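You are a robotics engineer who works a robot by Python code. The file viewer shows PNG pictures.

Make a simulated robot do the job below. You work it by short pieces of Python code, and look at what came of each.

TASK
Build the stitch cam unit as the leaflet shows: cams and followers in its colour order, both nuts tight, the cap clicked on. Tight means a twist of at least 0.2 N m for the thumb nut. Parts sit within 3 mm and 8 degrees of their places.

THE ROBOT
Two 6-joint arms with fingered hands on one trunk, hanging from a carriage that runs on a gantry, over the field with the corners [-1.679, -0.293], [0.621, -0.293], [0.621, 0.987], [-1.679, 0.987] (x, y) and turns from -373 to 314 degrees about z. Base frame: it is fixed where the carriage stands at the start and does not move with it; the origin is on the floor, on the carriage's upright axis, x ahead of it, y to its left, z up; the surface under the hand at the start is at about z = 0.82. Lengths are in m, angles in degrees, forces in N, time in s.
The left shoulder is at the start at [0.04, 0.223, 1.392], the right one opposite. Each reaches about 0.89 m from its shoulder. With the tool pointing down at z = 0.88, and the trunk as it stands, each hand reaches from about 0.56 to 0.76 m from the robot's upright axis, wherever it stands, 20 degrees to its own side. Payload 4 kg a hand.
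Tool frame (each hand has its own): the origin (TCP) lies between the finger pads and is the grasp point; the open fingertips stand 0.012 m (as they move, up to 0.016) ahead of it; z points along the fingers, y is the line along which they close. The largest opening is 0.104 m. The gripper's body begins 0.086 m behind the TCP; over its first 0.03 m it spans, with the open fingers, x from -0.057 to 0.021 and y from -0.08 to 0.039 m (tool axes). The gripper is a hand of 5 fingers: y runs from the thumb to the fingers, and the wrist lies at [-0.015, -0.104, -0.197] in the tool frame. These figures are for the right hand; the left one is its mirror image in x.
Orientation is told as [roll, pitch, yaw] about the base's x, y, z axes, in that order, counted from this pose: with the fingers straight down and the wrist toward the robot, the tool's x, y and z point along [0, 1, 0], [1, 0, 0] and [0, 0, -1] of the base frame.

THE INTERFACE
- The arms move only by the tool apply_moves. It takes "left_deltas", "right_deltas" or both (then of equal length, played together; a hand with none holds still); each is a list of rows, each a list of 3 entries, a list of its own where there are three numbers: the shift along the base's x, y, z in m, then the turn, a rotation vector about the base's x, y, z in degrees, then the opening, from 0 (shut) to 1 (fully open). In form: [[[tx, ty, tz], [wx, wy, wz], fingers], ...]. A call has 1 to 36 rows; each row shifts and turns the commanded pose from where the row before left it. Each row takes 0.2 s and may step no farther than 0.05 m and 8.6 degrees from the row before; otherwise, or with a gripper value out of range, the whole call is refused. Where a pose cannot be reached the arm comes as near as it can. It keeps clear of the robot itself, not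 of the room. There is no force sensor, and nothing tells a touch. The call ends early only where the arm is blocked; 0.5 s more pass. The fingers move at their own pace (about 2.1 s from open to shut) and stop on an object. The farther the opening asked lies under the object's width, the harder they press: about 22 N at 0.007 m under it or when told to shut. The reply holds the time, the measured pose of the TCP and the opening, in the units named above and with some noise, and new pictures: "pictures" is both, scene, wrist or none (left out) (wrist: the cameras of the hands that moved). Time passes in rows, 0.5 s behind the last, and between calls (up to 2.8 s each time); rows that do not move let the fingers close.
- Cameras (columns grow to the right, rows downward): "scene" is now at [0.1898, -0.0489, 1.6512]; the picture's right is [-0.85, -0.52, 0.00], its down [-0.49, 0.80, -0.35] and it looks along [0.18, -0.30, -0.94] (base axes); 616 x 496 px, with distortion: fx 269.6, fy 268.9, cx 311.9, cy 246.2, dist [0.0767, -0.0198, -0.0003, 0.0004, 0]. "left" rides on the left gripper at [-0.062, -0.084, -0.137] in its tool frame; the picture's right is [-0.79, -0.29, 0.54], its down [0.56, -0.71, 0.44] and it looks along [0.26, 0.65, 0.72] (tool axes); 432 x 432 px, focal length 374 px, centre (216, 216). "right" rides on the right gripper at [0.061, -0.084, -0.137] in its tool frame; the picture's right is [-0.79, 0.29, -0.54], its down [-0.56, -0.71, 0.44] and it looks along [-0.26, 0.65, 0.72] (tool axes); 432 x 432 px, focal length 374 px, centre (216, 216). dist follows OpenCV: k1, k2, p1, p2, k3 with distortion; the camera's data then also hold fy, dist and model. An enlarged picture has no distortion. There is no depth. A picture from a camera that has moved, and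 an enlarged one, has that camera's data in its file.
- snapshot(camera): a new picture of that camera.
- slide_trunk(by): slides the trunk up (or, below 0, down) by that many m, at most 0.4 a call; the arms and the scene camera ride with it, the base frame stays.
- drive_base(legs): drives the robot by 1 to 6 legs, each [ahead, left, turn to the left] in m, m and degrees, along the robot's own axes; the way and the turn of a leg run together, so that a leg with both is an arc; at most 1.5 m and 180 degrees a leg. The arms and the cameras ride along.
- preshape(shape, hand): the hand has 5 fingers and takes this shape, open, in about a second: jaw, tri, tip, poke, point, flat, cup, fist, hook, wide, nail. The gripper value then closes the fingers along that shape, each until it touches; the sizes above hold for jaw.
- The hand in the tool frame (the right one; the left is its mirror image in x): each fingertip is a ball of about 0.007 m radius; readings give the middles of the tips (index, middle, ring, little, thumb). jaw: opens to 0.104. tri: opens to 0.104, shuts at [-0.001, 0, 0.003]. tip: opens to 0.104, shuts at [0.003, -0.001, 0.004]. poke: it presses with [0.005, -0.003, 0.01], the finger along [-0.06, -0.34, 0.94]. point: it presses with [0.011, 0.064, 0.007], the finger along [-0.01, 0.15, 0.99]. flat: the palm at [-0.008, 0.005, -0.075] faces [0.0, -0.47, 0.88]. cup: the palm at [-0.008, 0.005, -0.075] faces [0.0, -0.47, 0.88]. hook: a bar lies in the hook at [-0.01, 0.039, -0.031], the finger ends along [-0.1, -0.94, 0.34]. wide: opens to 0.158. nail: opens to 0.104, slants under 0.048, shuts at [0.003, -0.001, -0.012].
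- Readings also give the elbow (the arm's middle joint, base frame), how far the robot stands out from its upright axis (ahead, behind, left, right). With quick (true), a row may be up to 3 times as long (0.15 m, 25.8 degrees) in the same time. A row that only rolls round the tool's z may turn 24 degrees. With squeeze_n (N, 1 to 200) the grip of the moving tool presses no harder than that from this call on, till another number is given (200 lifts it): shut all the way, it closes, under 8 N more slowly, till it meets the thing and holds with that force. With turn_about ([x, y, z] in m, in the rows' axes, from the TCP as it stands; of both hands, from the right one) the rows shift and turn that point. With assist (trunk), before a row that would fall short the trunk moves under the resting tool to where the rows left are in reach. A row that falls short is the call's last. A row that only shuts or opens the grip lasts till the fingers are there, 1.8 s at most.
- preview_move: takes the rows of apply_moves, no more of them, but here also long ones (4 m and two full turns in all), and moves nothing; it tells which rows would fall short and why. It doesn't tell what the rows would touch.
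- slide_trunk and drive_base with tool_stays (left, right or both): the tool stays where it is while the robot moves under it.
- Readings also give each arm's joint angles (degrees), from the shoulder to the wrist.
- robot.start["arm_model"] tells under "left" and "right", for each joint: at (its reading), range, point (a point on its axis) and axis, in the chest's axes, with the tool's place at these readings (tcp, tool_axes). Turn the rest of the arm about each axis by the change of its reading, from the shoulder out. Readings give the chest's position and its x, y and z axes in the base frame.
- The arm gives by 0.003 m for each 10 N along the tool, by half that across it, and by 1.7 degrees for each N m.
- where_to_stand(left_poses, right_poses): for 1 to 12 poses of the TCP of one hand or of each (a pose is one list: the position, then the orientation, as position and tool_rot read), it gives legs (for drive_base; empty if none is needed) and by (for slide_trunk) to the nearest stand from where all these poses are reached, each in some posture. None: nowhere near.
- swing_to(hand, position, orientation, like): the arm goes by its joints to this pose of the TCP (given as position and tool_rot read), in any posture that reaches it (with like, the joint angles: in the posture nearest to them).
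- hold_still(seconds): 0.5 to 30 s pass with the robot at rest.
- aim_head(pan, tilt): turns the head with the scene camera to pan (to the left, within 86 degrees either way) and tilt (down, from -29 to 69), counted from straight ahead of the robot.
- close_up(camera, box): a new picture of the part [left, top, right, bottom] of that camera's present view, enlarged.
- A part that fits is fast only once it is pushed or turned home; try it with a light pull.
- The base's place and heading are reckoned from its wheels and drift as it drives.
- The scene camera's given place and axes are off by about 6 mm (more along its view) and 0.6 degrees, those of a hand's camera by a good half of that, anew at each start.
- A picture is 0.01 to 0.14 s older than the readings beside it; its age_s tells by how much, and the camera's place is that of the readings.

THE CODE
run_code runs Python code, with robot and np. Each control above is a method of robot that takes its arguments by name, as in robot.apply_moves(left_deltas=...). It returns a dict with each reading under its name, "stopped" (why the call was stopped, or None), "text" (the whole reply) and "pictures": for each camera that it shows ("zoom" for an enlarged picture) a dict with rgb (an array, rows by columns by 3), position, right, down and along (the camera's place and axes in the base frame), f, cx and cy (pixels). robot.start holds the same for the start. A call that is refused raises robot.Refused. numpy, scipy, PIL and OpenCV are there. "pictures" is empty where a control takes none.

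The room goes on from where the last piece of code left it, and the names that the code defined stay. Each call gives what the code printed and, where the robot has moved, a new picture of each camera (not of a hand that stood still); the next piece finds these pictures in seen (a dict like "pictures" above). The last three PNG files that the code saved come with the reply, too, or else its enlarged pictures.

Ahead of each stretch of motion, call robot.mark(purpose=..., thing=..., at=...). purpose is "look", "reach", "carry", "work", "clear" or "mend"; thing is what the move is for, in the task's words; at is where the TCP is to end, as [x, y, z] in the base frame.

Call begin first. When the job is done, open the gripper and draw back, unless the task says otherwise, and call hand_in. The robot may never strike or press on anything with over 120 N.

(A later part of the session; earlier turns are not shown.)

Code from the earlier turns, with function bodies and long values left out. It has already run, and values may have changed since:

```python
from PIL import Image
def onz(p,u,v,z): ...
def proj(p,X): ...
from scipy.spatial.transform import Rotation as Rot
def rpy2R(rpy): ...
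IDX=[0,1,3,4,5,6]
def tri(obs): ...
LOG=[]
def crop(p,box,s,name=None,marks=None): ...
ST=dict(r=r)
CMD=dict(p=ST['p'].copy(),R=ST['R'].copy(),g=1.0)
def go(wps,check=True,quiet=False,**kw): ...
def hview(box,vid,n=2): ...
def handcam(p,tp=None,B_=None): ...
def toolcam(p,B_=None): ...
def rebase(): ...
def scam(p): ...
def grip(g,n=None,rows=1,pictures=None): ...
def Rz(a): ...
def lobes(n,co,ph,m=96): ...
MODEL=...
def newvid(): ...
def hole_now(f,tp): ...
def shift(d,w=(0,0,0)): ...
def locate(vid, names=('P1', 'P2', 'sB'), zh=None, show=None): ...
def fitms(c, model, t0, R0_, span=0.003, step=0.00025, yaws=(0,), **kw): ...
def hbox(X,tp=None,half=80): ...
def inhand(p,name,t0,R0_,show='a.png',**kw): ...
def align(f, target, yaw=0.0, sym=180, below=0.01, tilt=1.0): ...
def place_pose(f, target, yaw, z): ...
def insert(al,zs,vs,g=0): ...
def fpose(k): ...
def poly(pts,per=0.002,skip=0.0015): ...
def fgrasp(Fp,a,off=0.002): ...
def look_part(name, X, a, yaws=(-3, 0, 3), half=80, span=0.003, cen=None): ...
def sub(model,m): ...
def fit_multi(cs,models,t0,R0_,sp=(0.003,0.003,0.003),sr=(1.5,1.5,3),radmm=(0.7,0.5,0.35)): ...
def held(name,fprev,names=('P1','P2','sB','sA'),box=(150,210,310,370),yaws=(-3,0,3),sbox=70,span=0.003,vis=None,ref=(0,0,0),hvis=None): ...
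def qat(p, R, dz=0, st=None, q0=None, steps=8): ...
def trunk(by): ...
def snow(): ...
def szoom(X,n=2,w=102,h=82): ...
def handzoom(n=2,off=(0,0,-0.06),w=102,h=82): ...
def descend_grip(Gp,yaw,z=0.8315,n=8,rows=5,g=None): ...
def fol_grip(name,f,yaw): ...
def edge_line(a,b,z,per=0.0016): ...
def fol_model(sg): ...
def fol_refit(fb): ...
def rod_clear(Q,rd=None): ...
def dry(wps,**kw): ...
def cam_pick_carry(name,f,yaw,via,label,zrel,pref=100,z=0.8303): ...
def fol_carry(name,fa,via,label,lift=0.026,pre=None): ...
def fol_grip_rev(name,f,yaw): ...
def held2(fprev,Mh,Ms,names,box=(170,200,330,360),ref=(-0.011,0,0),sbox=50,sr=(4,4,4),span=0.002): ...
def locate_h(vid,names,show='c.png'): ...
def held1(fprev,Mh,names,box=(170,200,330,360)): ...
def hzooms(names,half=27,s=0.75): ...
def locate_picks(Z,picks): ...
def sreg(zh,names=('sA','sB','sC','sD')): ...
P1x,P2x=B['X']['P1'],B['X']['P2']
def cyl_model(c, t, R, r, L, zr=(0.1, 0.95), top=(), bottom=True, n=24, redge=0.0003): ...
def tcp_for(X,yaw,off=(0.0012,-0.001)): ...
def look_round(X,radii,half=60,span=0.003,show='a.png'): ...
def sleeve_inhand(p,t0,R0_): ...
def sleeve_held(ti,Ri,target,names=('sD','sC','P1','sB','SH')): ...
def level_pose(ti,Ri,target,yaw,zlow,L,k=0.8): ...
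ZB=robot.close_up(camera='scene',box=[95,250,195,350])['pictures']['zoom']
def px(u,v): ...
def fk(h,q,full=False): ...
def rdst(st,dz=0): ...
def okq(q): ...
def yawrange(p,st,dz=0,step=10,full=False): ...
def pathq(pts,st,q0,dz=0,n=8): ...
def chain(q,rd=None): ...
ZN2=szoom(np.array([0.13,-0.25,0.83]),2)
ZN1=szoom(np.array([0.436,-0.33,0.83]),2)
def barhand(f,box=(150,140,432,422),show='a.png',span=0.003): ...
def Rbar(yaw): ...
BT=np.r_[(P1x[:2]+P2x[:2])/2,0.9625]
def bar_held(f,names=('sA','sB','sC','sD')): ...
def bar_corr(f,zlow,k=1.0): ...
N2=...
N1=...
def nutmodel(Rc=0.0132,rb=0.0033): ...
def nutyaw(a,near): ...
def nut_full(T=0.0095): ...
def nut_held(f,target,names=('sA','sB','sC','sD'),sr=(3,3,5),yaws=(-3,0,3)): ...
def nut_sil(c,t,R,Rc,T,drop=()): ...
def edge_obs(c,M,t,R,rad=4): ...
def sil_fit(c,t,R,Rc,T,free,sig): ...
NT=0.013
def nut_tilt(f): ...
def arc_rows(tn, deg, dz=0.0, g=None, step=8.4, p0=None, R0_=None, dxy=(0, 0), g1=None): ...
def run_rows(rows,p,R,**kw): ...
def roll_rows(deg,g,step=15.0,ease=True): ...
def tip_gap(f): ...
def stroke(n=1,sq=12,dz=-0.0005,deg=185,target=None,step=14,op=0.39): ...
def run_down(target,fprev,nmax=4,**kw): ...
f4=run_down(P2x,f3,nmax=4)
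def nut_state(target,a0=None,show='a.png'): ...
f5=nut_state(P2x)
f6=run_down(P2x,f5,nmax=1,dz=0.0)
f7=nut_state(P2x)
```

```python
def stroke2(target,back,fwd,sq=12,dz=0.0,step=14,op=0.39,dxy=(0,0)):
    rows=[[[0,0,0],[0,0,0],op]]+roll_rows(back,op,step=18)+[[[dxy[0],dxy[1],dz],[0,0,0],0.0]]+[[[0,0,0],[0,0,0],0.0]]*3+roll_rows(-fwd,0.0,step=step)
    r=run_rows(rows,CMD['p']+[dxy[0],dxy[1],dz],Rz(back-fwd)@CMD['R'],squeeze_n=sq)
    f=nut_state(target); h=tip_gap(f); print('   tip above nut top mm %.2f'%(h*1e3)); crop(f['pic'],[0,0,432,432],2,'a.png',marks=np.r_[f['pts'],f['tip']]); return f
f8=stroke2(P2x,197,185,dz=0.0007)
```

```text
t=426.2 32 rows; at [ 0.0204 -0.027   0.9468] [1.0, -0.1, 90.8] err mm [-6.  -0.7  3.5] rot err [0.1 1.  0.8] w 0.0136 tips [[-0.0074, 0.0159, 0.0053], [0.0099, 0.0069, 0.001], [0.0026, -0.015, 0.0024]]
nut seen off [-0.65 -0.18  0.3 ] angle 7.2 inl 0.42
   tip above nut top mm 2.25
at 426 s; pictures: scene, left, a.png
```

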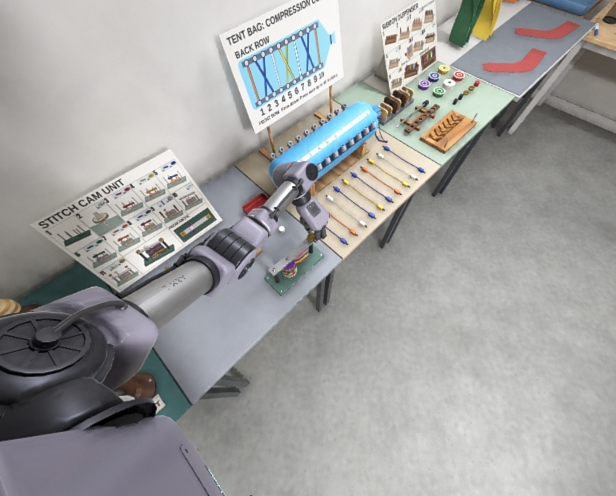

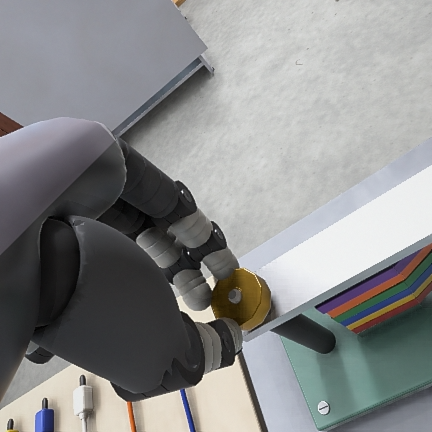

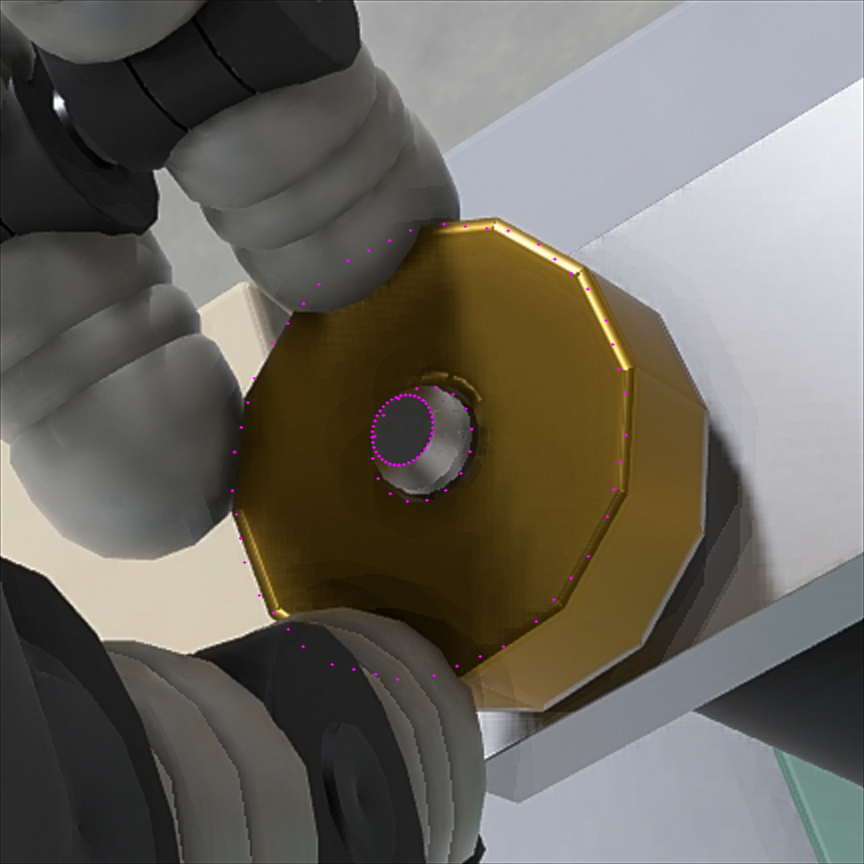

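```python
rows=[[[0,0,0],[0,0,0],0.42]]+roll_rows(45,0.42,step=15)+[[[0,0,-0.0005],[0,0,0],0.0]]+[[[0,0,0],[0,0,0],0.0]]*4
r=run_rows(rows,CMD['p']+[0,0,-0.0005],Rz(45)@CMD['R'],squeeze_n=22)
ST['nutz']=0.9443
g0=nut_state(P2x); print(tip_gap(g0))
```

```text
t=430.8 10 rows; at [ 0.0288 -0.0271  0.9445] [-0.5, 0.0, 135.3] err mm [ 2.4 -0.8  1.7] rot err [ 0.4 -0.4  0.3] w 0.0166 tips [[-0.0072, 0.0144, 0.0042], [0.0098, 0.0152, 0.0033], [-0.0001, -0.0177, 0.0027]]
nut seen off [ 1.29 -1.12  0.11] angle 18.0 inl 0.45
0.0033000000000000165
at 431 s; pictures: scene, left, a.png
```

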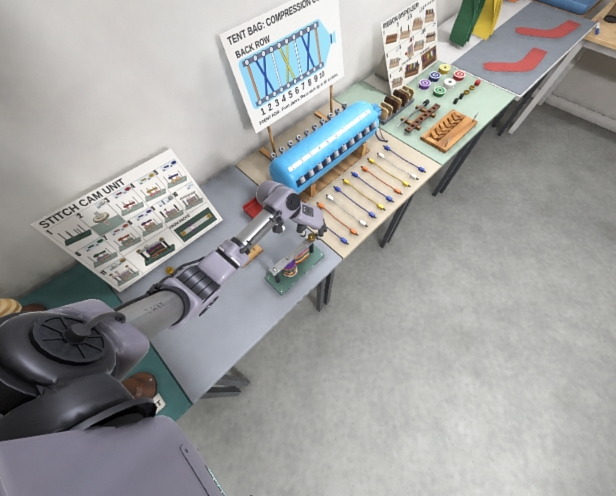

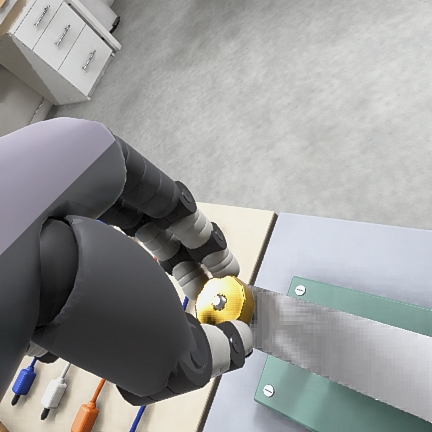

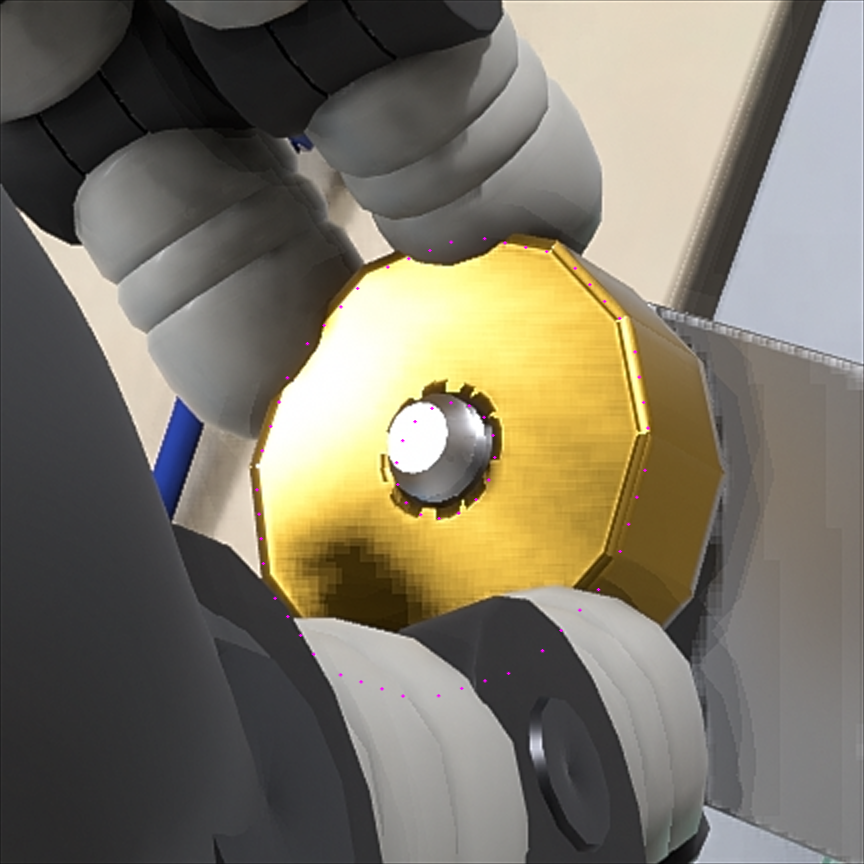

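```python
def corner_angle(f,pts):
    c=handcam(f['pic']); W=np.array([onz(c,u/2,v/2,f['t'][2]) for u,v in pts]); d=np.diff(W,axis=0); a=(np.degrees(np.arctan2(d[:,1],d[:,0]))-15)%30; m=np.degrees(np.angle(np.exp(1j*np.radians(a*12)).mean()))/12%30; print(a.round(1),'mean %.1f'%m,(np.linalg.norm(d,axis=1)*1e3).round(1)); return m
corner_angle(f6,[(571,212),(637,293),(650,412),(612,535)]); corner_angle(f7,[(578,203),(640,285),(654,407),(613,530)])
corner_angle(f8,[(497,222),(582,272),(631,370),(625,492),(563,607)]); corner_angle(g0,[(556,243),(628,317),(645,433),(612,556)]);
```

```text
[ 1.1 29.6  2.9] mean 1.2 [7.  6.9 6.8]
[17.3 18.1 19.7] mean 18.4 [6.8 7.  6.8]
[16.9 18.5 18.5 19. ] mean 18.2 [6.8 6.8 6.7 6.9]
[20.2 16.8 20.4] mean 19.2 [7.  6.8 6.8]
at 431 s; pictures: none, as the robot has not moved
```

```python
def twist(target,deg,step=4):
    r=run_rows(roll_rows(-deg,0.0,step=step,ease=False),CMD['p'],Rz(-deg)@CMD['R'])
    X=np.r_[target[:2],ST['nutz']]; p=hview(hbox(X,half=55),newvid()); return p
def nut_angle(p,target):
    # turn of the nut from the directions of its top edges and sides (gradient directions, 12-fold)
    c=handcam(p); X=np.r_[target[:2],ST['nutz']]; best=None
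    for a in np.arange(0,30,3.):
        f=fitms(c,MODEL['nut'],X,Rz(a),sp=(0.003,0.003,0.002),sr=(0.2,0.2,3),span=0.003,step=0.0004)
        if best is None or f['inl']>best['inl']: best=f
    best['a']=Rot.from_matrix(best['R']).as_euler('ZYX',degrees=True)[0]%30; best['pic']=p; print('angle %.1f inl %.2f'%(best['a'],best['inl']),((best['t']-X)*1e3).round(1)); return best
for f_ in (f7,f8,g0): nut_angle(f_['pic'],P2x)
p=twist(P2x,12); g1=nut_angle(p,P2x); crop(p,[0,0,432,432],2,'a.png',marks=g1['pts']);
```

```text
angle 18.4 inl 0.70 [1.8 0.2 0.8]
angle 3.7 inl 0.59 [-0.4 -0.6  0.7]
angle 15.2 inl 0.48 [ 0.8 -1.  -0.6]
t=431.9 3 rows; at [ 0.0287 -0.0275  0.9446] [-0.3, 0.1, 123.8] err mm [ 2.3 -1.2  1.8] rot err [ 0.1 -0.3  0.8] w 0.0152 tips [[-0.0072, 0.0144, 0.0042], [0.0094, 0.0137, 0.0029], [-0.0039, -0.019, 0.0039]]
angle 2.6 inl 0.56 [ 1.3 -1.2  0.3]
at 432 s; pictures: scene, left, a.png
```

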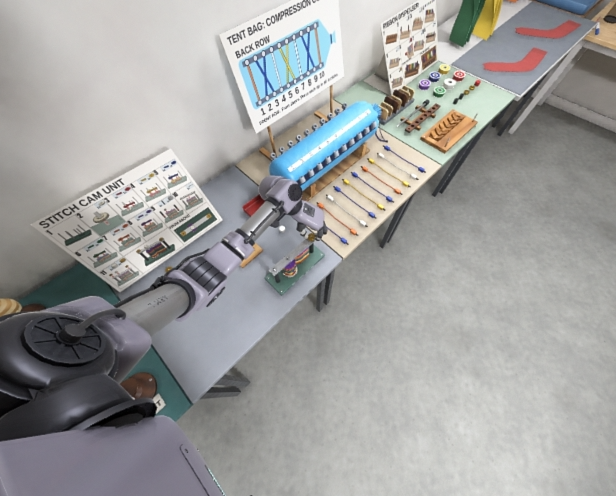

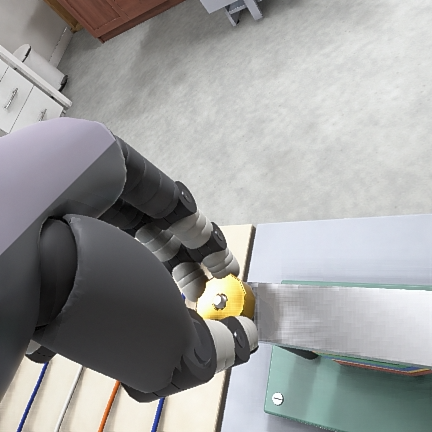

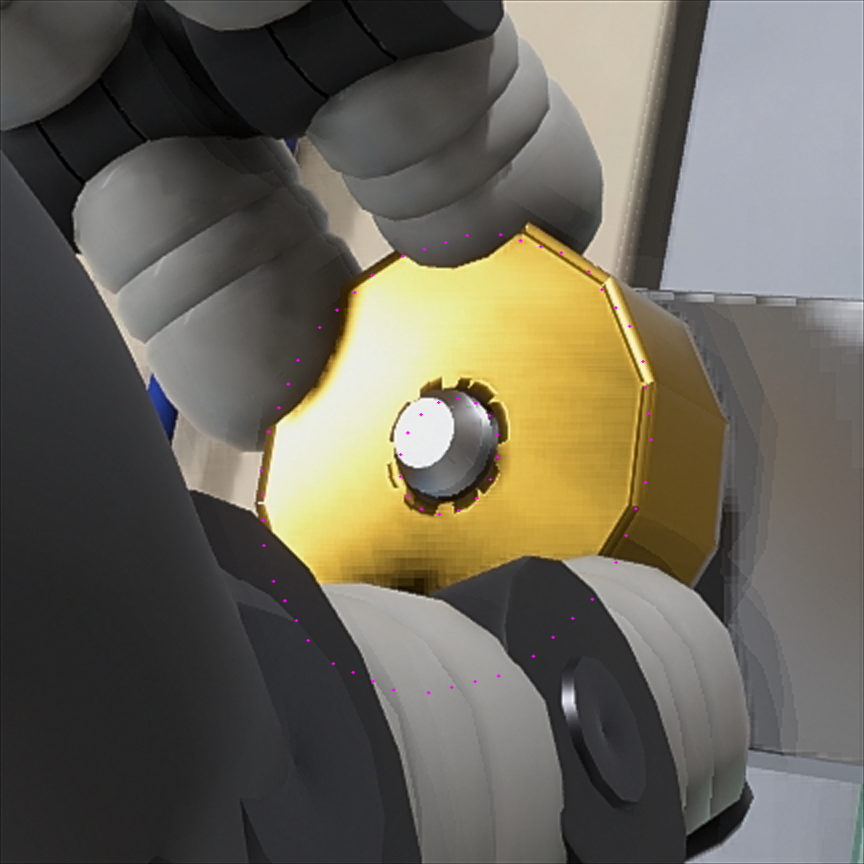

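```python
corner_angle(g1,[(527,228),(607,279),(650,381),(637,506)])
def rot_avg(n=6):
    E=[]
    for i in range(n):
        s=robot.snapshot(camera='left')
        if 'left_tool_rot' not in s: print(list(s.keys())); return
        E.append(np.degrees(Rot.from_matrix(rpy2R(s['left_tool_rot'])@CMD['R'].T).as_rotvec()))
    print(np.array(E).round(2))
rot_avg()
```

```text
[19.5 19.7 19.4] mean 19.5 [6.6 6.9 6.9]
['stopped', 'text', 'taken', 'pictures']
at 432 s; pictures: none, as the robot has not moved
```

```python
p=twist(P2x,10,step=3.4); g2=dict(pic=p,t=g1['t']); crop(p,[0,0,432,432],2,'a.png'); print(ST['r']['left_joint angles'])
```

```text
t=432.9 3 rows; at [ 0.0267 -0.0276  0.9446] [-0.1, 0.1, 114.0] err mm [ 0.3 -1.3  1.8] rot err [-0.1 -0.1  1. ] w 0.015 tips [[-0.0071, 0.0161, 0.0052], [0.0093, 0.0135, 0.0029], [-0.0039, -0.019, 0.0039]]
[25.3, 22.9, 0.0, 66.2, 56.6, -84.1, -76.5]
at 433 s; pictures: scene, left, a.png
```

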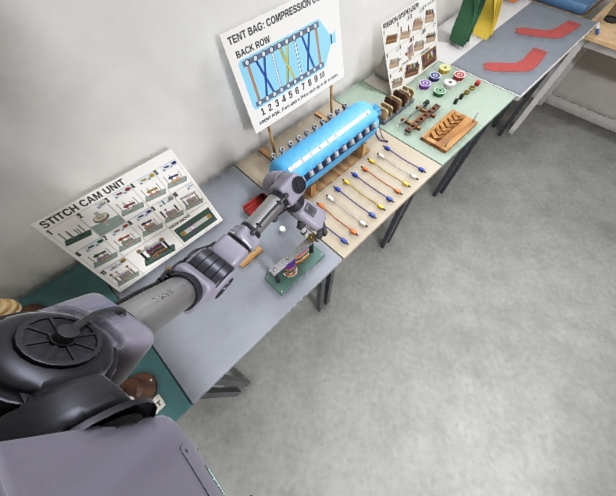

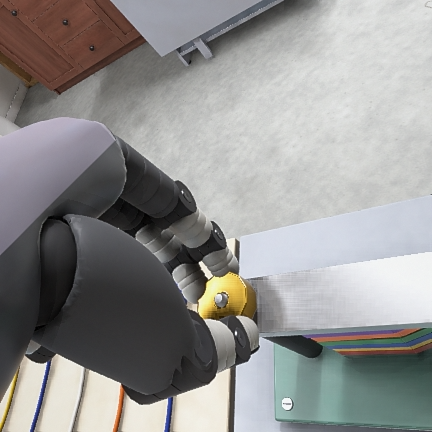

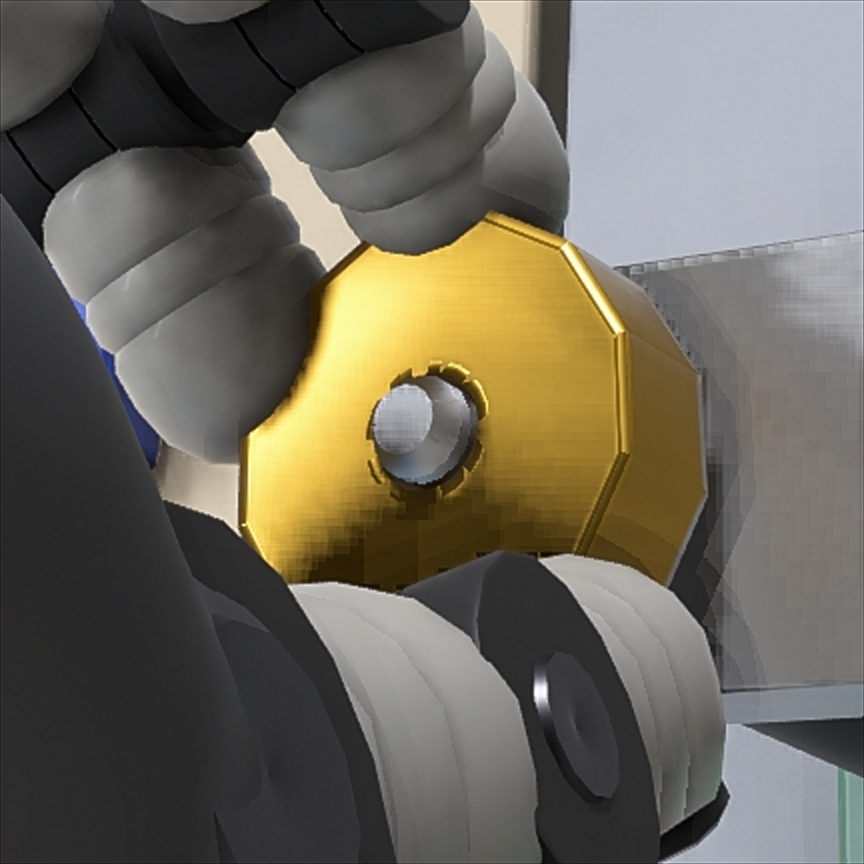

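```python
corner_angle(g2,[(566,245),(622,334),(626,455)])
robot.mark(purpose="clear",thing="thumb nut",at=[0.027,-0.027,0.975])
r=run_rows([[[0,0,0],[0,0,0],0.40]],CMD['p'],CMD['R'])
X=np.r_[P2x[:2],ST['nutz']]; p=hview(hbox(X,half=55),newvid()); g3=dict(pic=p,t=g1['t']); crop(p,[0,0,432,432],2,'a.png')
zb=szoom(np.r_[P2x[:2],0.93],2); cs=scam(zb); u,w=proj(cs,np.r_[P2x[:2],0.935]).round(); crop(cs,[u-60,w-60,u+60,w+60],7,'b.png');
```

```text
[18.2 18.3] mean 18.2 [6.8 6.8]
t=434.5 1 rows; at [ 0.0262 -0.0263  0.9454] [-0.2, 0.0, 113.7] err mm [-0.2 -0.   2.6] rot err [ 0.1 -0.2  0.7] w 0.0417 tips [[-0.0076, 0.0277, 0.004], [0.0099, 0.028, 0.004], [-0.0008, -0.0287, 0.0021]]
at 434 s; pictures: scene, left, a.png, b.png
```

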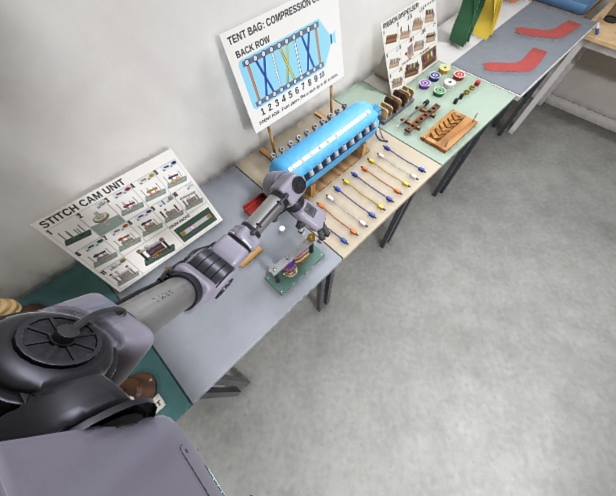

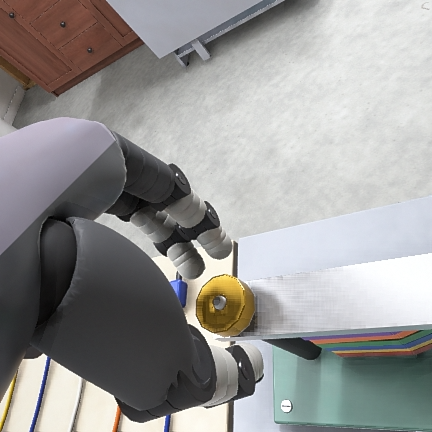

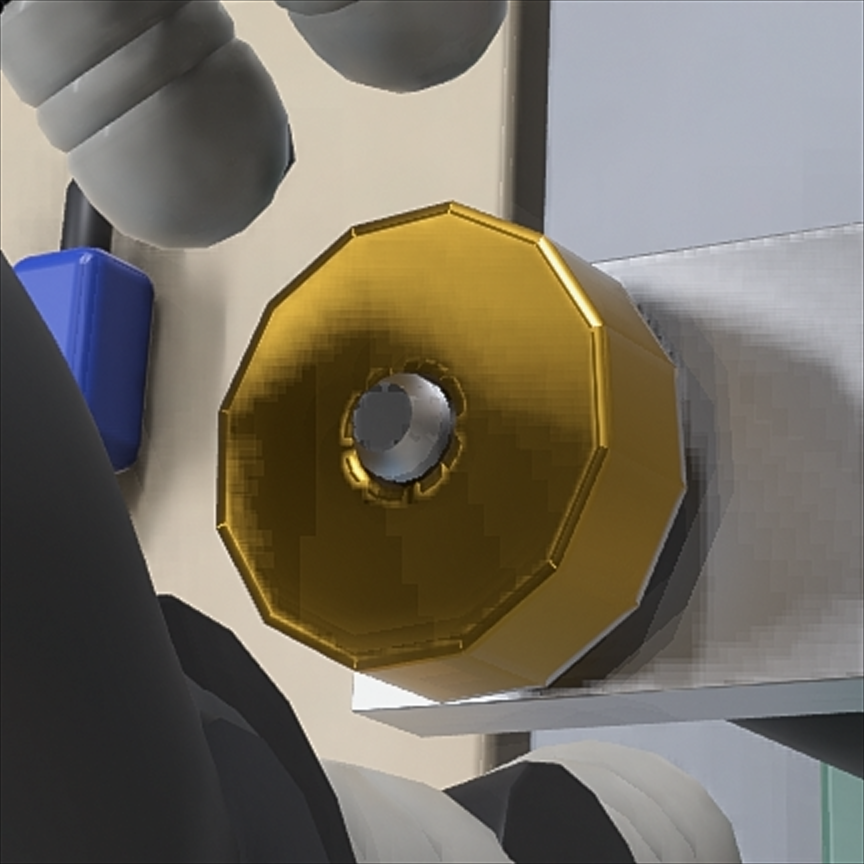

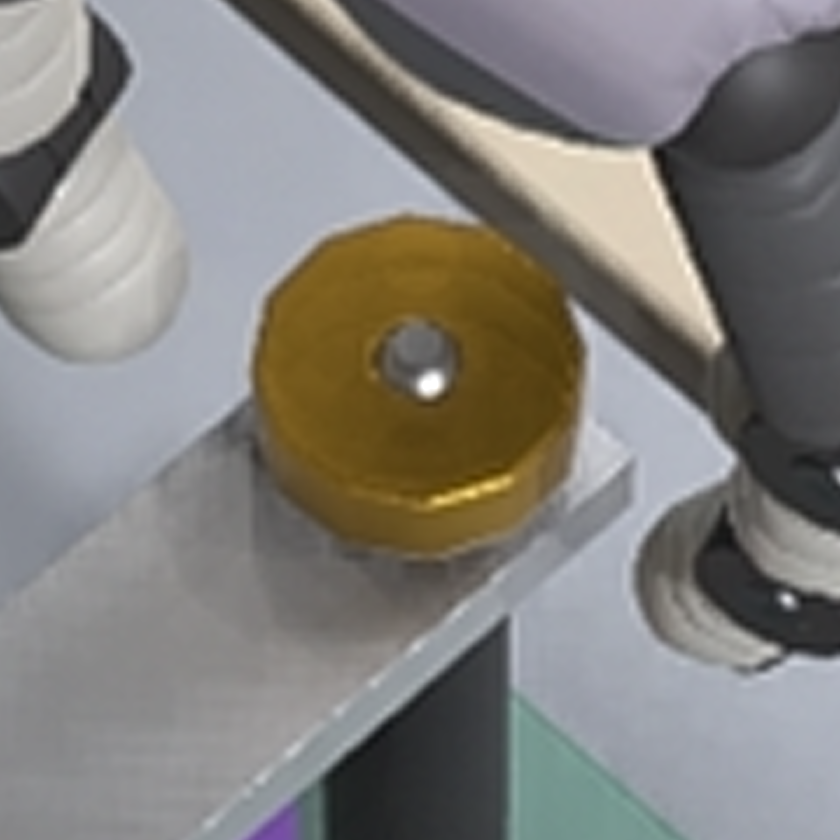

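```python
print(len(LOG), type(LOG[-1]), list(LOG[-1].keys()) if isinstance(LOG[-1],dict) else LOG[-1])
L=LOG[-14:]
for rd in L: print(round(rd['clock'],1),rd['left_position'] if 'left_position' in rd else '',rd['left_tool_rot'],rd['left_joint angles'])
q=np.array(ST['r']['left_joint angles'],float); p,R,PP,A=fk('left',q,True)
for i in IDX: print(i+1,'axis in tool',(R.T@A[i]).round(2),'moment per N at TCP (tool x,y,z)',(R.T@np.cross(A[i],p-PP[i])).round(3))
```

```text
177 <class 'dict'> ['stopped', 'clock', 'left_position', 'left_tool_rot', 'left_gripper_width', 'left_shape', 'left_fingertips', 'left_joint angles', 'left_elbow', 'right_position', 'right_tool_rot', 'right_gripper_width', 'right_shape', 'right_fingertips', 'right_joint angles', 'right_elbow', "left joints allow a turn about the tool's z of", 'trunk travel left (down, up)', 'robot x, y, heading', 'stands out', 'chest position', 'chest axes', 'head pan, tilt']
353.0 [0.0287, -0.0274, 0.9474] [-0.3, 0.3, 90.2] [37.5, 20.0, 0.0, 48.0, 51.4, -96.2, -102.5]
362.1 [0.0274, -0.0266, 0.9466] [-0.2, 0.1, 89.9] [37.6, 20.0, 0.0, 47.6, 51.6, -96.1, -102.9]
371.0 [0.0271, -0.027, 0.9466] [-0.1, 0.1, 90.0] [37.6, 20.0, 0.0, 47.5, 51.6, -96.0, -102.9]
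380.1 [0.0274, -0.0279, 0.9455] [-0.1, 0.1, 90.0] [37.8, 19.9, 0.0, 47.0, 51.4, -95.8, -103.2]
389.5 [0.0279, -0.0282, 0.945] [-0.3, 0.3, 90.0] [37.9, 19.9, 0.0, 46.9, 51.2, -95.8, -103.1]
398.3 [0.027, -0.0277, 0.9455] [-0.1, 0.2, 90.2] [37.8, 20.0, 0.0, 46.9, 51.5, -95.7, -103.2]
407.8 [0.0283, -0.0261, 0.9434] [-0.3, 0.2, 90.3] [37.9, 19.9, 0.0, 46.7, 51.3, -95.6, -103.0]
416.7 [0.0279, -0.0258, 0.9436] [0.0, 0.0, 90.6] [37.7, 20.0, 0.0, 47.0, 51.7, -95.5, -102.9]
417.4 [0.0284, -0.0262, 0.9435] [-0.5, 0.1, 78.7] [47.1, 17.8, 0.0, 30.3, 44.5, -97.2, -118.5]
426.2 [0.0204, -0.027, 0.9468] [1.0, -0.1, 90.8] [37.7, 20.1, 0.0, 47.5, 52.0, -94.7, -103.0]
430.8 [0.0288, -0.0271, 0.9445] [-0.5, 0.0, 135.3] [16.6, 23.3, 0.0, 78.3, 51.5, -72.5, -53.0]
431.9 [0.0287, -0.0275, 0.9446] [-0.3, 0.1, 123.8] [21.0, 23.5, 0.0, 72.3, 55.4, -78.7, -65.8]
432.9 [0.0267, -0.0276, 0.9446] [-0.1, 0.1, 114.0] [25.3, 22.9, 0.0, 66.2, 56.6, -84.1, -76.5]
434.5 [0.0262, -0.0263, 0.9454] [-0.2, 0.0, 113.7] [25.4, 22.9, 0.0, 66.1, 56.5, -84.4, -76.7]
1 axis in tool [-0.39  0.92  0.  ] moment per N at TCP (tool x,y,z) [ 0.475  0.203 -0.49 ]
2 axis in tool [ 0.83  0.35 -0.43] moment per N at TCP (tool x,y,z) [ 0.209 -0.647 -0.128]
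4 axis in tool [-0.21  0.91  0.35] moment per N at TCP (tool x,y,z) [ 0.18   0.156 -0.301]
5 axis in tool [-0.97 -0.24  0.06] moment per N at TCP (tool x,y,z) [-0.06   0.226 -0.054]
6 axis in tool [-0.23  0.78 -0.59] moment per N at TCP (tool x,y,z) [ 0.214  0.054 -0.012]
7 axis in tool [ 0.  -0.6 -0.8] moment per N at TCP (tool x,y,z) [-0.035  0.012 -0.009]
at 434 s; pictures: none, as the robot has not moved
```

```python
X1=onz(scam(ZN1),*proj(scam(ZN1),N1['f']['t']),0.8337); print(X1, onz(scam(ZN2),*proj(scam(ZN2),N2['f']['t']),0.8337))
for yw in (120,130,140,150,160,170,180,240,260,280):
    for z in (0.834,0.865):
        q,e=qat([X1[0],X1[1],z],yw); print(yw,z,q,e,rod_clear(q).min())
```

```text
[ 0.4369 -0.3309  0.8337] [ 0.1739 -0.3082  0.8337]
120 0.834 [  -4.   52.    0.   25.  109.  -86. -135.] 0.0993 0.259
120 0.865 [  15.   52.    0.    2.   94.  -90. -146.] 0.0361 0.317
130 0.834 [ -14.   53.    0.   34.  120.  -76. -125.] 0.0668 0.237
130 0.865 [ -22.   58.    0.   41.  126.  -71. -123.] 0.0168 0.25
140 0.834 [   8.   51.    0.    2.  110.  -81. -134.] 0.0432 0.287
140 0.865 [ -13.   57.    0.   28.  125.  -71. -124.] 0.0 0.26
150 0.834 [ -12.   53.    0.   24.  127.  -66. -120.] 0.0419 0.241
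150 0.865 [ -25.   59.    0.   39.  137.  -59. -116.] 0.0 0.253
160 0.834 [ -18.   54.    0.   30.  134.  -57. -114.] 0.0 0.234
160 0.865 [ -33.   60.    0.   46.  146.  -49. -110.] 0.0 0.253
170 0.834 [ -28.   56.    0.   41.  144.  -45. -106.] 0.0 0.231
170 0.865 [ -39.   62.    0.   52.  155.  -40. -106.] 0.0 0.263
180 0.834 [ -34.   57.    0.   49.  151.  -34. -100.] 0.0 0.233
180 0.865 [ -44.   63.    0.   57.  164.  -30. -104.] 0.0 0.267
240 0.834 [-44.  44.   0.  66. -26. -16. 118.] 0.0 0.135
240 0.865 [-52.  50.   0.  74. -25. -20. 125.] 0.0 0.166
260 0.834 [-41.  42.   0.  73.  -8. -36. 114.] 0.0 0.126
260 0.865 [-49.  48.   0.  81.  -6. -39. 120.] 0.0 0.154
280 0.834 [-36.  41.   0.  75.   1. -52. 120.] 0.0 0.13
280 0.865 [-43.  47.   0.  84.   5. -56. 124.] 0.0 0.158
at 434 s; pictures: none, as the robot has not moved
```

```python
G=tcp_for(X1,165,off=(0.0015,0.001))
wpA=[(np.r_[CMD['p'][:2],0.975],113,0.40),((0.17,-0.16,0.965),122,0.40),((0.34,-0.28,0.89),148,0.40),((G[0],G[1],0.872),163,0.40),((G[0],G[1],0.858),165,0.40)]
dry(wpA,qmax=8,blend=0.015)
G2=tcp_for(X1,255,off=(0.0015,0.001))
wpB=[(np.r_[CMD['p'][:2],0.975],113,0.40),((0.20,-0.14,0.965),200,0.40),((0.38,-0.27,0.885),250,0.40),((G2[0],G2[1],0.858),255,0.40)]
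dry(wpB,qmax=8,blend=0.015)
```

```text
16 rows; q min [ -38.   23.    0.   48.   56.  -87. -109.] max [ 26.  66.   0.  85. 152. -41. -69.] end [ -34.   60.    0.   48.  149.  -45. -108.] ik err 0.0000 rod [0.251 0.251 0.265 0.352 0.352 0.283]
   every row is in reach
23 rows; q min [-49.  23.   0.  66.  -9. -87. -78.] max [ 26.  48.   0. 110.  60. -34. 118.] end [-48.  47.   0.  79.  -9. -34. 118.] ik err 0.0000 rod [0.16  0.15  0.149 0.228 0.281 0.281]
   every row is in reach
at 434 s; pictures: scene
```

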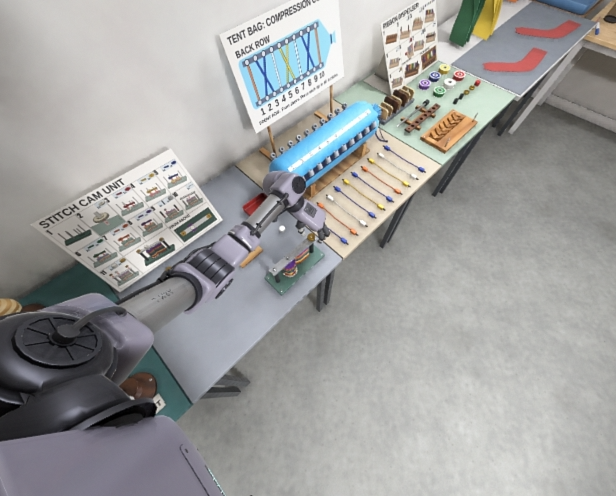

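```python
c=scam(ZB); Lf=[onz(c,u/1.5,v/1.5,0.8207) for u,v in ((277,312),(700,3))]; print(Lf)
assert max(Lf[0][1],Lf[1][1])<-0.378
robot.mark(purpose="reach",thing="thumb nut",at=[G[0],G[1],0.834])
r=go(wpA,qmax=8,blend=0.015)
fn=look_part('nut',X1,28.1,half=60,yaws=(-4,-2,0,2,4),span=0.004)
```

```text
[array([ 0.5964, -0.384 ,  0.8207]), array([ 0.3707, -0.385 ,  0.8207])]
t=438.1 16 rows; at [ 0.4403 -0.3292  0.8601] [-0.2, -0.1, 165.5] err mm [2.1 0.5 2.1] w 0.0421 q [-34.8, 60.2, 0.0, 48.0, 149.2, -45.0, -107.7] chest [0.5503, 0.3428, 1.4636]
nut seen off mm [ 0.89 -1.7   0.02] yaw 29.1 inl 0.64
at 438 s; pictures: scene, left, a.png
```

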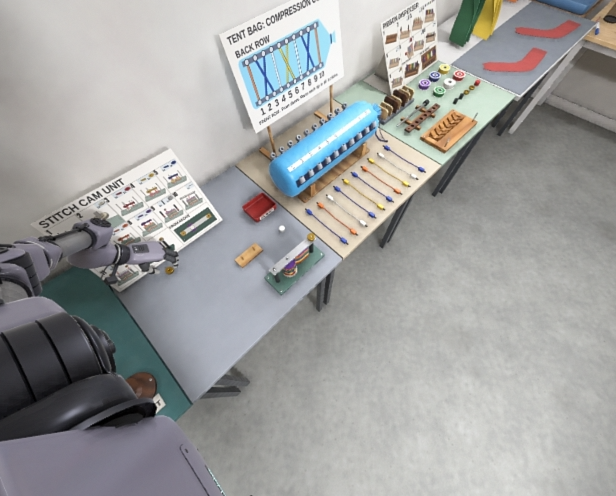

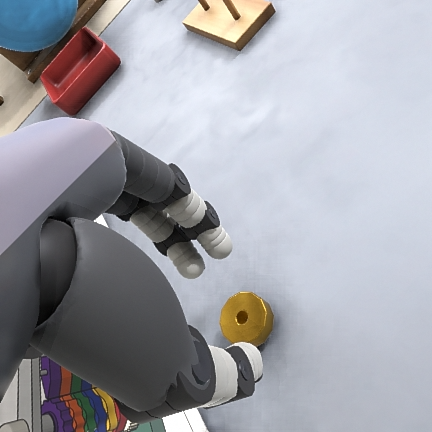

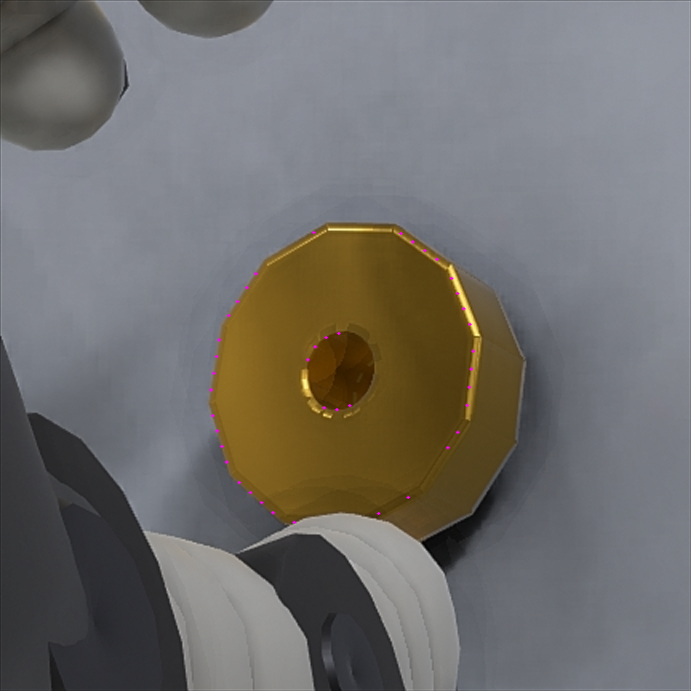

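```python
G=tcp_for(fn['t'],176,off=(0.0015,0.001)); G[:2]-=[0.0012,0.0]
dry([((G[0],G[1],0.8312),176,0.40)],vmax=0.01)
r=go([((G[0],G[1],0.8312),176,0.40)],vmax=0.010,qmax=4)
r=grip(0.0,10,rows=4)
p=hview([150,220,300,370],newvid()); fa=inhand(p,'nut',ST['R'].T@(fn['t']-ST['p']),ST['R'].T@Rz(fn['a']),yaws=(-9,-6,-3,0,3,6,9),sp=(0.003,0.003,0.0007),sr=(1,1,5),show='b.png')
```

```text
4 rows; q min [ -34.   56.    0.   45.  147.  -45. -108.] max [ -31.   60.    0.   48.  149.  -39. -103.] end [ -31.   56.    0.   45.  147.  -39. -103.] ik err 0.0000 rod [0.229 0.227 0.241 0.333 0.333 0.276]
   every row is in reach
t=439.2 4 rows; at [ 0.4387 -0.3311  0.8332] [-0.2, 0.4, 176.6] err mm [1.  0.1 2. ] w 0.0421 q [-31.9, 56.3, 0.0, 46.4, 147.5, -38.1, -101.4] chest [0.5502, 0.343, 1.4636]
t=441.6 w 0.0182 at [ 0.4389 -0.3315  0.8335] [-0.2, 0.4, 176.6] tips [[-0.0072, 0.0137, 0.0043], [0.0106, 0.0148, 0.0043], [0.0006, -0.0194, 0.0037]] None
nut in tool: t [ 1.39 -0.65 -0.64] change [ 1.33 -1.09  0.42 -0.45  0.76  3.48] sd [0.41 0.06 0.56 0.65 0.52 1.49] inl 0.64
at 442 s; pictures: scene, left, b.png
```

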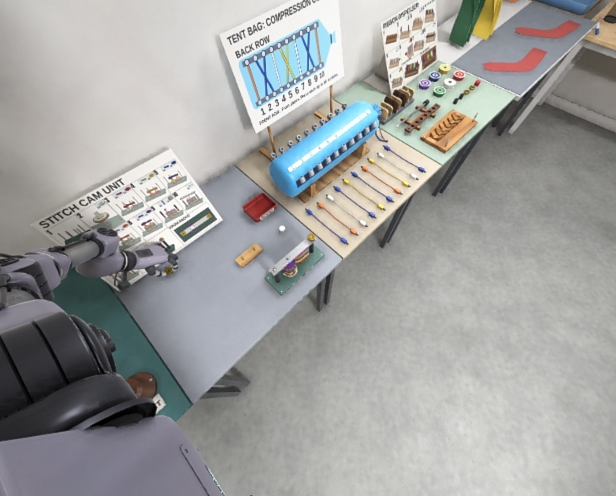

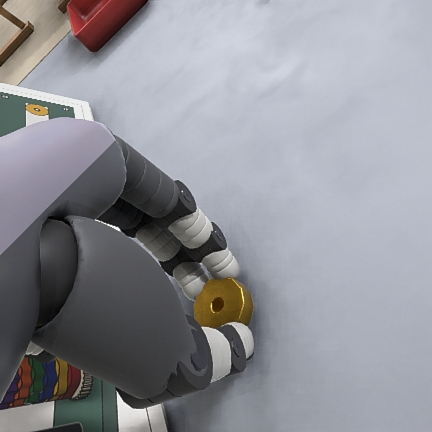

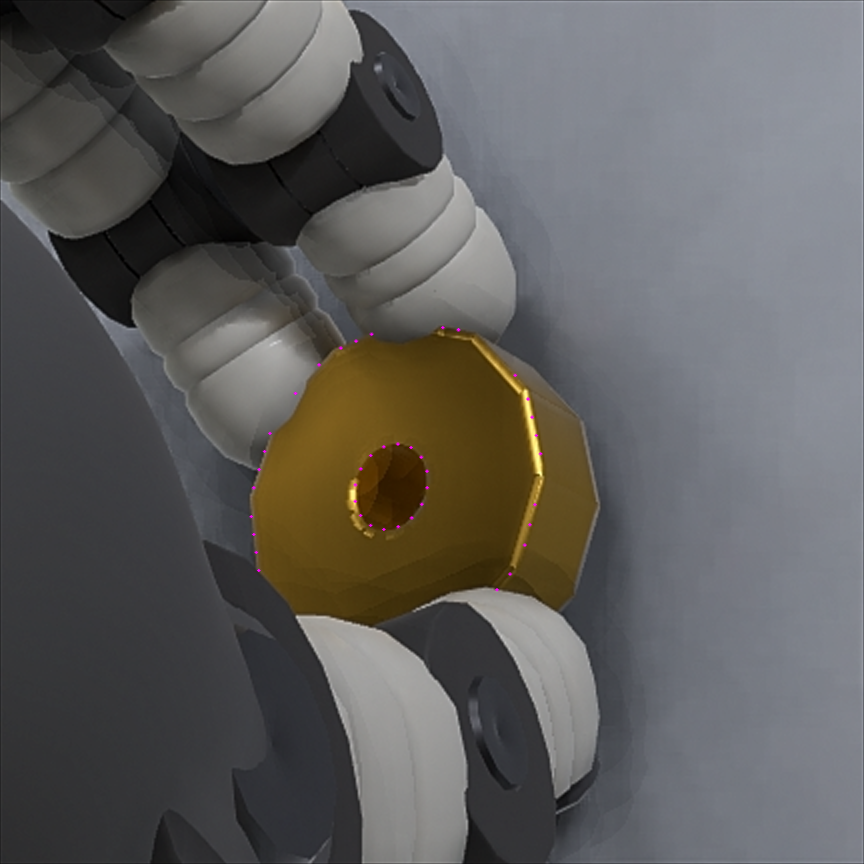

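```python
robot.mark(purpose="carry",thing="thumb nut",at=[0.193,-0.027,0.95])
Rp=rpy2R([0,0,138]); pp=np.r_[P1x[:2],0.9635]-Rp@fa['t']+[-0.0006,0.0005,0]
wp=[(CMD['p']+[-0.002,0.002,0.03],173,0),((0.35,-0.26,0.90),150,0),((0.23,-0.09,0.978),138,0),(pp+[0,0,0.012],Rp,0),(pp,Rp,0)]
kw=dict(vmax=[0.012,0.035,0.035,0.03,0.008],qmax=7,blend=0.012); dry(wp,**kw)
r=go(wp,**kw)
def nut_held(f,target,names=('sA','sB','sC','sD'),sr=(3,3,5),yaws=(-3,0,3),box=(150,220,300,370)):
    M=MODEL['nut']; vid=newvid(); p=hview(list(box),vid); g=fitms(toolcam(p),M,f['t'],f['R'],yaws=yaws,span=0.003,sp=(0.003,0.003,0.0007),sr=sr); print('in tool',(g['t']*1e3).round(2),'change',g['v'].round(1),'inl %.2f'%g['inl'])
    zh=handzoom(off=(0,0,-0.03),n=2); tp=locate(vid,names,zh=zh); t,R=tp[0]+tp[1]@g['t'],tp[1]@g['R']; ch=handcam(p,tp)
    zb=szoom(np.r_[0.5*target[:2]+0.5*BT[:2],0.91],2); cs=sreg(zb)
    g2=fitms(cs,M,t,R,span=0.003,sp=(0.003,0.003,0.0001),sr=(0.1,0.1,1),rads=(2,1.5)); X,res=tri([(ch,*proj(ch,t)),(cs,*proj(cs,g2['t']))]); print('  head shift',g2['v'][:2].round(2),'inl %.2f'%g2['inl'],'miss',round(sum(res)*1e3,2),'crossing moves it',((X-t)*1e3).round(2))
    t2,R2,oks,v=fit_multi([ch,cs],[M,M],X,R,sr=(1,1,2)); print('  joint',(v[:3]*1e3).round(2),np.degrees(v[3:]).round(2),[float(round(o.mean(),2)) for o in oks],'top z %.4f'%t2[2])
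    u,w=proj(cs,t2).round(); Image.fromarray(np.hstack([crop(p,[0,0,432,432],1.5,marks=np.r_[proj(ch,t2+M[0]@R2.T),proj(ch,np.array([target,target-[0,0,0.0153]]))]),crop(cs,[u-50,w-45,u+50,w+55],6.48+1e-6,marks=np.r_[proj(cs,t2+M[0]@R2.T),proj(cs,np.array([target,target-[0,0,0.0153]]))])])).save('a.png')
    return dict(T=t2,RR=R2,tp=tp,t=tp[1].T@(t2-tp[0]),R=tp[1].T@R2)
fh=nut_held(fa,P1x,names=('sA','sB'),sr=(1.5,1.5,5)); al=align(fh,P1x,sym=0,below=NT,tilt=0.5); print(fh['t']*1e3)
```

```text
21 rows; q min [ -49.   43.    0.   45.   58.  -55. -105.] max [-21.  82.   0. 116. 156. -14. -30.] end [-21.  43.   0. 114.  58. -55. -33.] ik err 0.0000 rod [0.169 0.169 0.238 0.333 0.333 0.276]
   every row is in reach
t=446.1 21 rows; at [ 0.1947 -0.0259  0.9655] [-0.3, 0.3, 138.6] err mm [ 1.5 -1.2  2.6] w 0.0185 q [-21.0, 43.2, 0.0, 114.7, 58.2, -55.2, -31.6] chest [0.5503, 0.343, 1.4636]
in tool [ 1.62 -1.11 -0.59] change [ 0.2 -0.5 -0.   0.3 -0.8 -2. ] inl 0.42
  sA off mm [ 0.34 -0.94] r 3.48 inl 0.33 REJECTED
  sB off mm [ 0.19 -1.26] r 3.41 inl 0.73 
  true-read mm [-0.17  1.16  0.11] [ 0.01 -0.01  0.  ] n 1 4 scene shift px [-0.4 -0.2] max res 0.2
  scene reg [-0.5 -0.2] 3
  head shift [-0.68  0.49] inl 0.80 miss 0.04 crossing moves it [-0.86  0.05 -1.2 ]
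  joint [0.21 0.04 0.38] [-0.14  0.3   0.64] [0.45, 0.58] top z 0.9654
  off mm [ 0.24 -0.01] yaw 0.0 tilt [ 0.1 -0.1] lower face z 0.9524
[ 1.9981 -0.5581  0.2265]
at 446 s; pictures: scene, left, a.png
```

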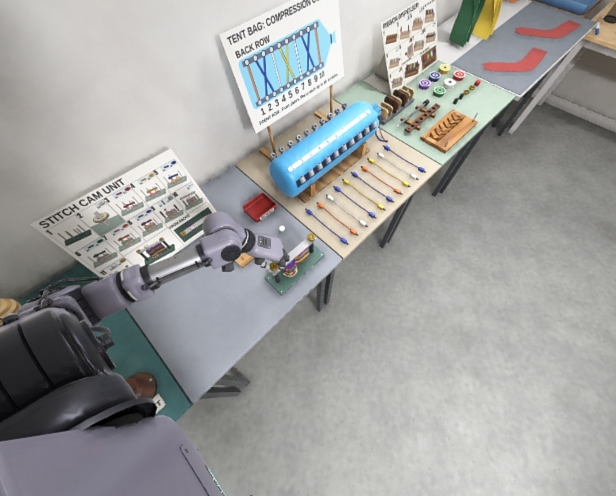

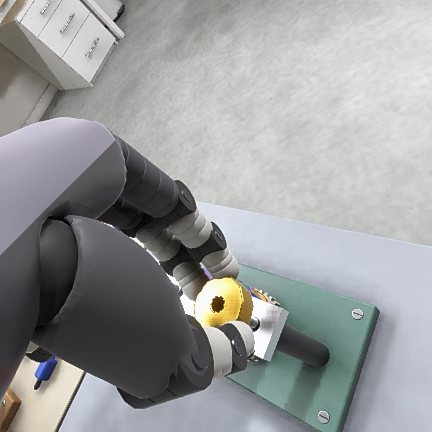

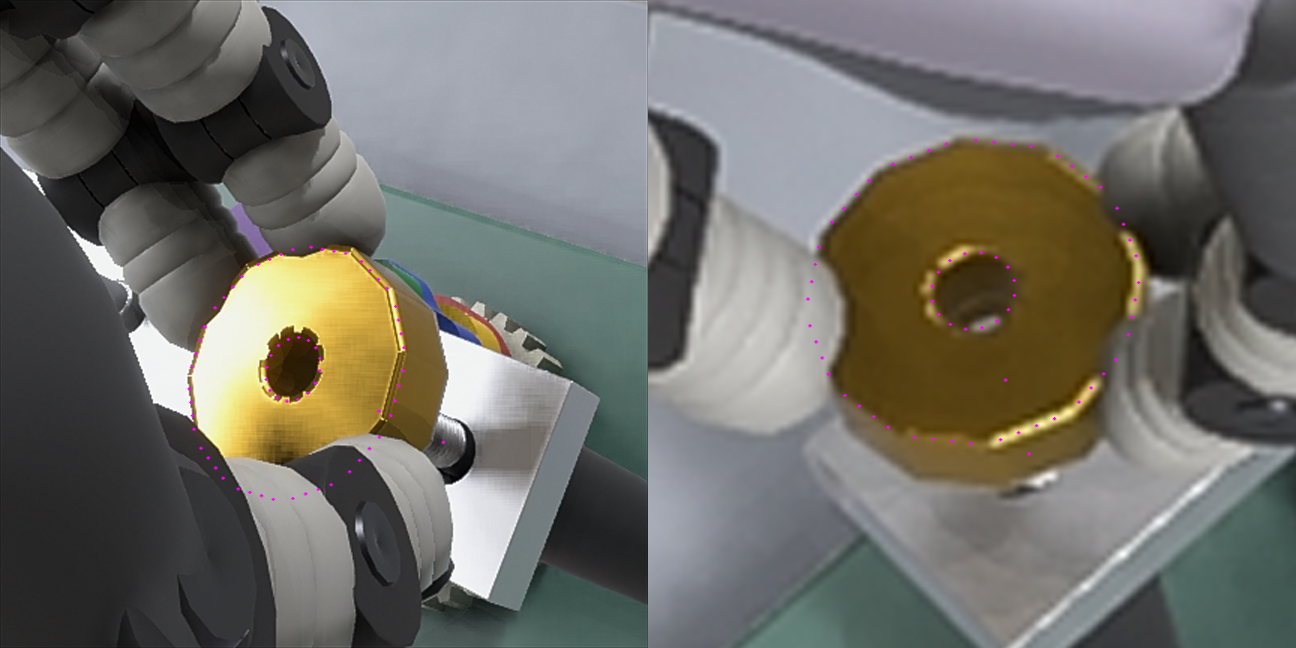

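```python
r=go([(CMD['p']+[-0.0002,0,-0.010],None,0)],vmax=0.0025,ease=False)
fh2=nut_held(fh,P1x,names=('sA','sB'),sr=(1.5,1.5,5)); al=align(fh2,P1x,sym=0,below=NT,tilt=1.0); print(fh2['t']*1e3)
```

```text
t=447.4 5 rows; at [ 0.1933 -0.0242  0.9547] [-0.3, 0.2, 138.6] err mm [0.3 0.5 1.8] w 0.0185 q [-20.3, 41.3, 0.0, 113.0, 57.8, -55.5, -33.6] chest [0.5502, 0.343, 1.4636]
in tool [ 1.78 -0.22  0.24] change [-0.2  0.4 -0.  -0.2 -1.4  0.9] inl 0.48
  sA off mm [-1.44  1.02] r 3.44 inl 0.50 REJECTED
  sB off mm [-1.65  0.87] r 3.42 inl 0.81 
  true-read mm [ 1.37 -0.84 -0.18] [ 0.   -0.06 -0.02] n 1 4 scene shift px [-0.3 -0.2] max res 0.7
  scene reg [-0.3 -0.2] 3
  head shift [ 0.12 -0.61] inl 0.88 miss 0.4 crossing moves it [ 0.32 -0.16  0.67]
  joint [-0.2  -0.39 -0.31] [ 1.05 -0.2   0.19] [0.45, 0.75] top z 0.9546
  off mm [ 0.74 -0.3 ] yaw 0.0 tilt [-0.6  1.2] lower face z 0.9416
[ 2.1099 -0.6683 -0.1248]
at 447 s; pictures: scene, left, a.png
```

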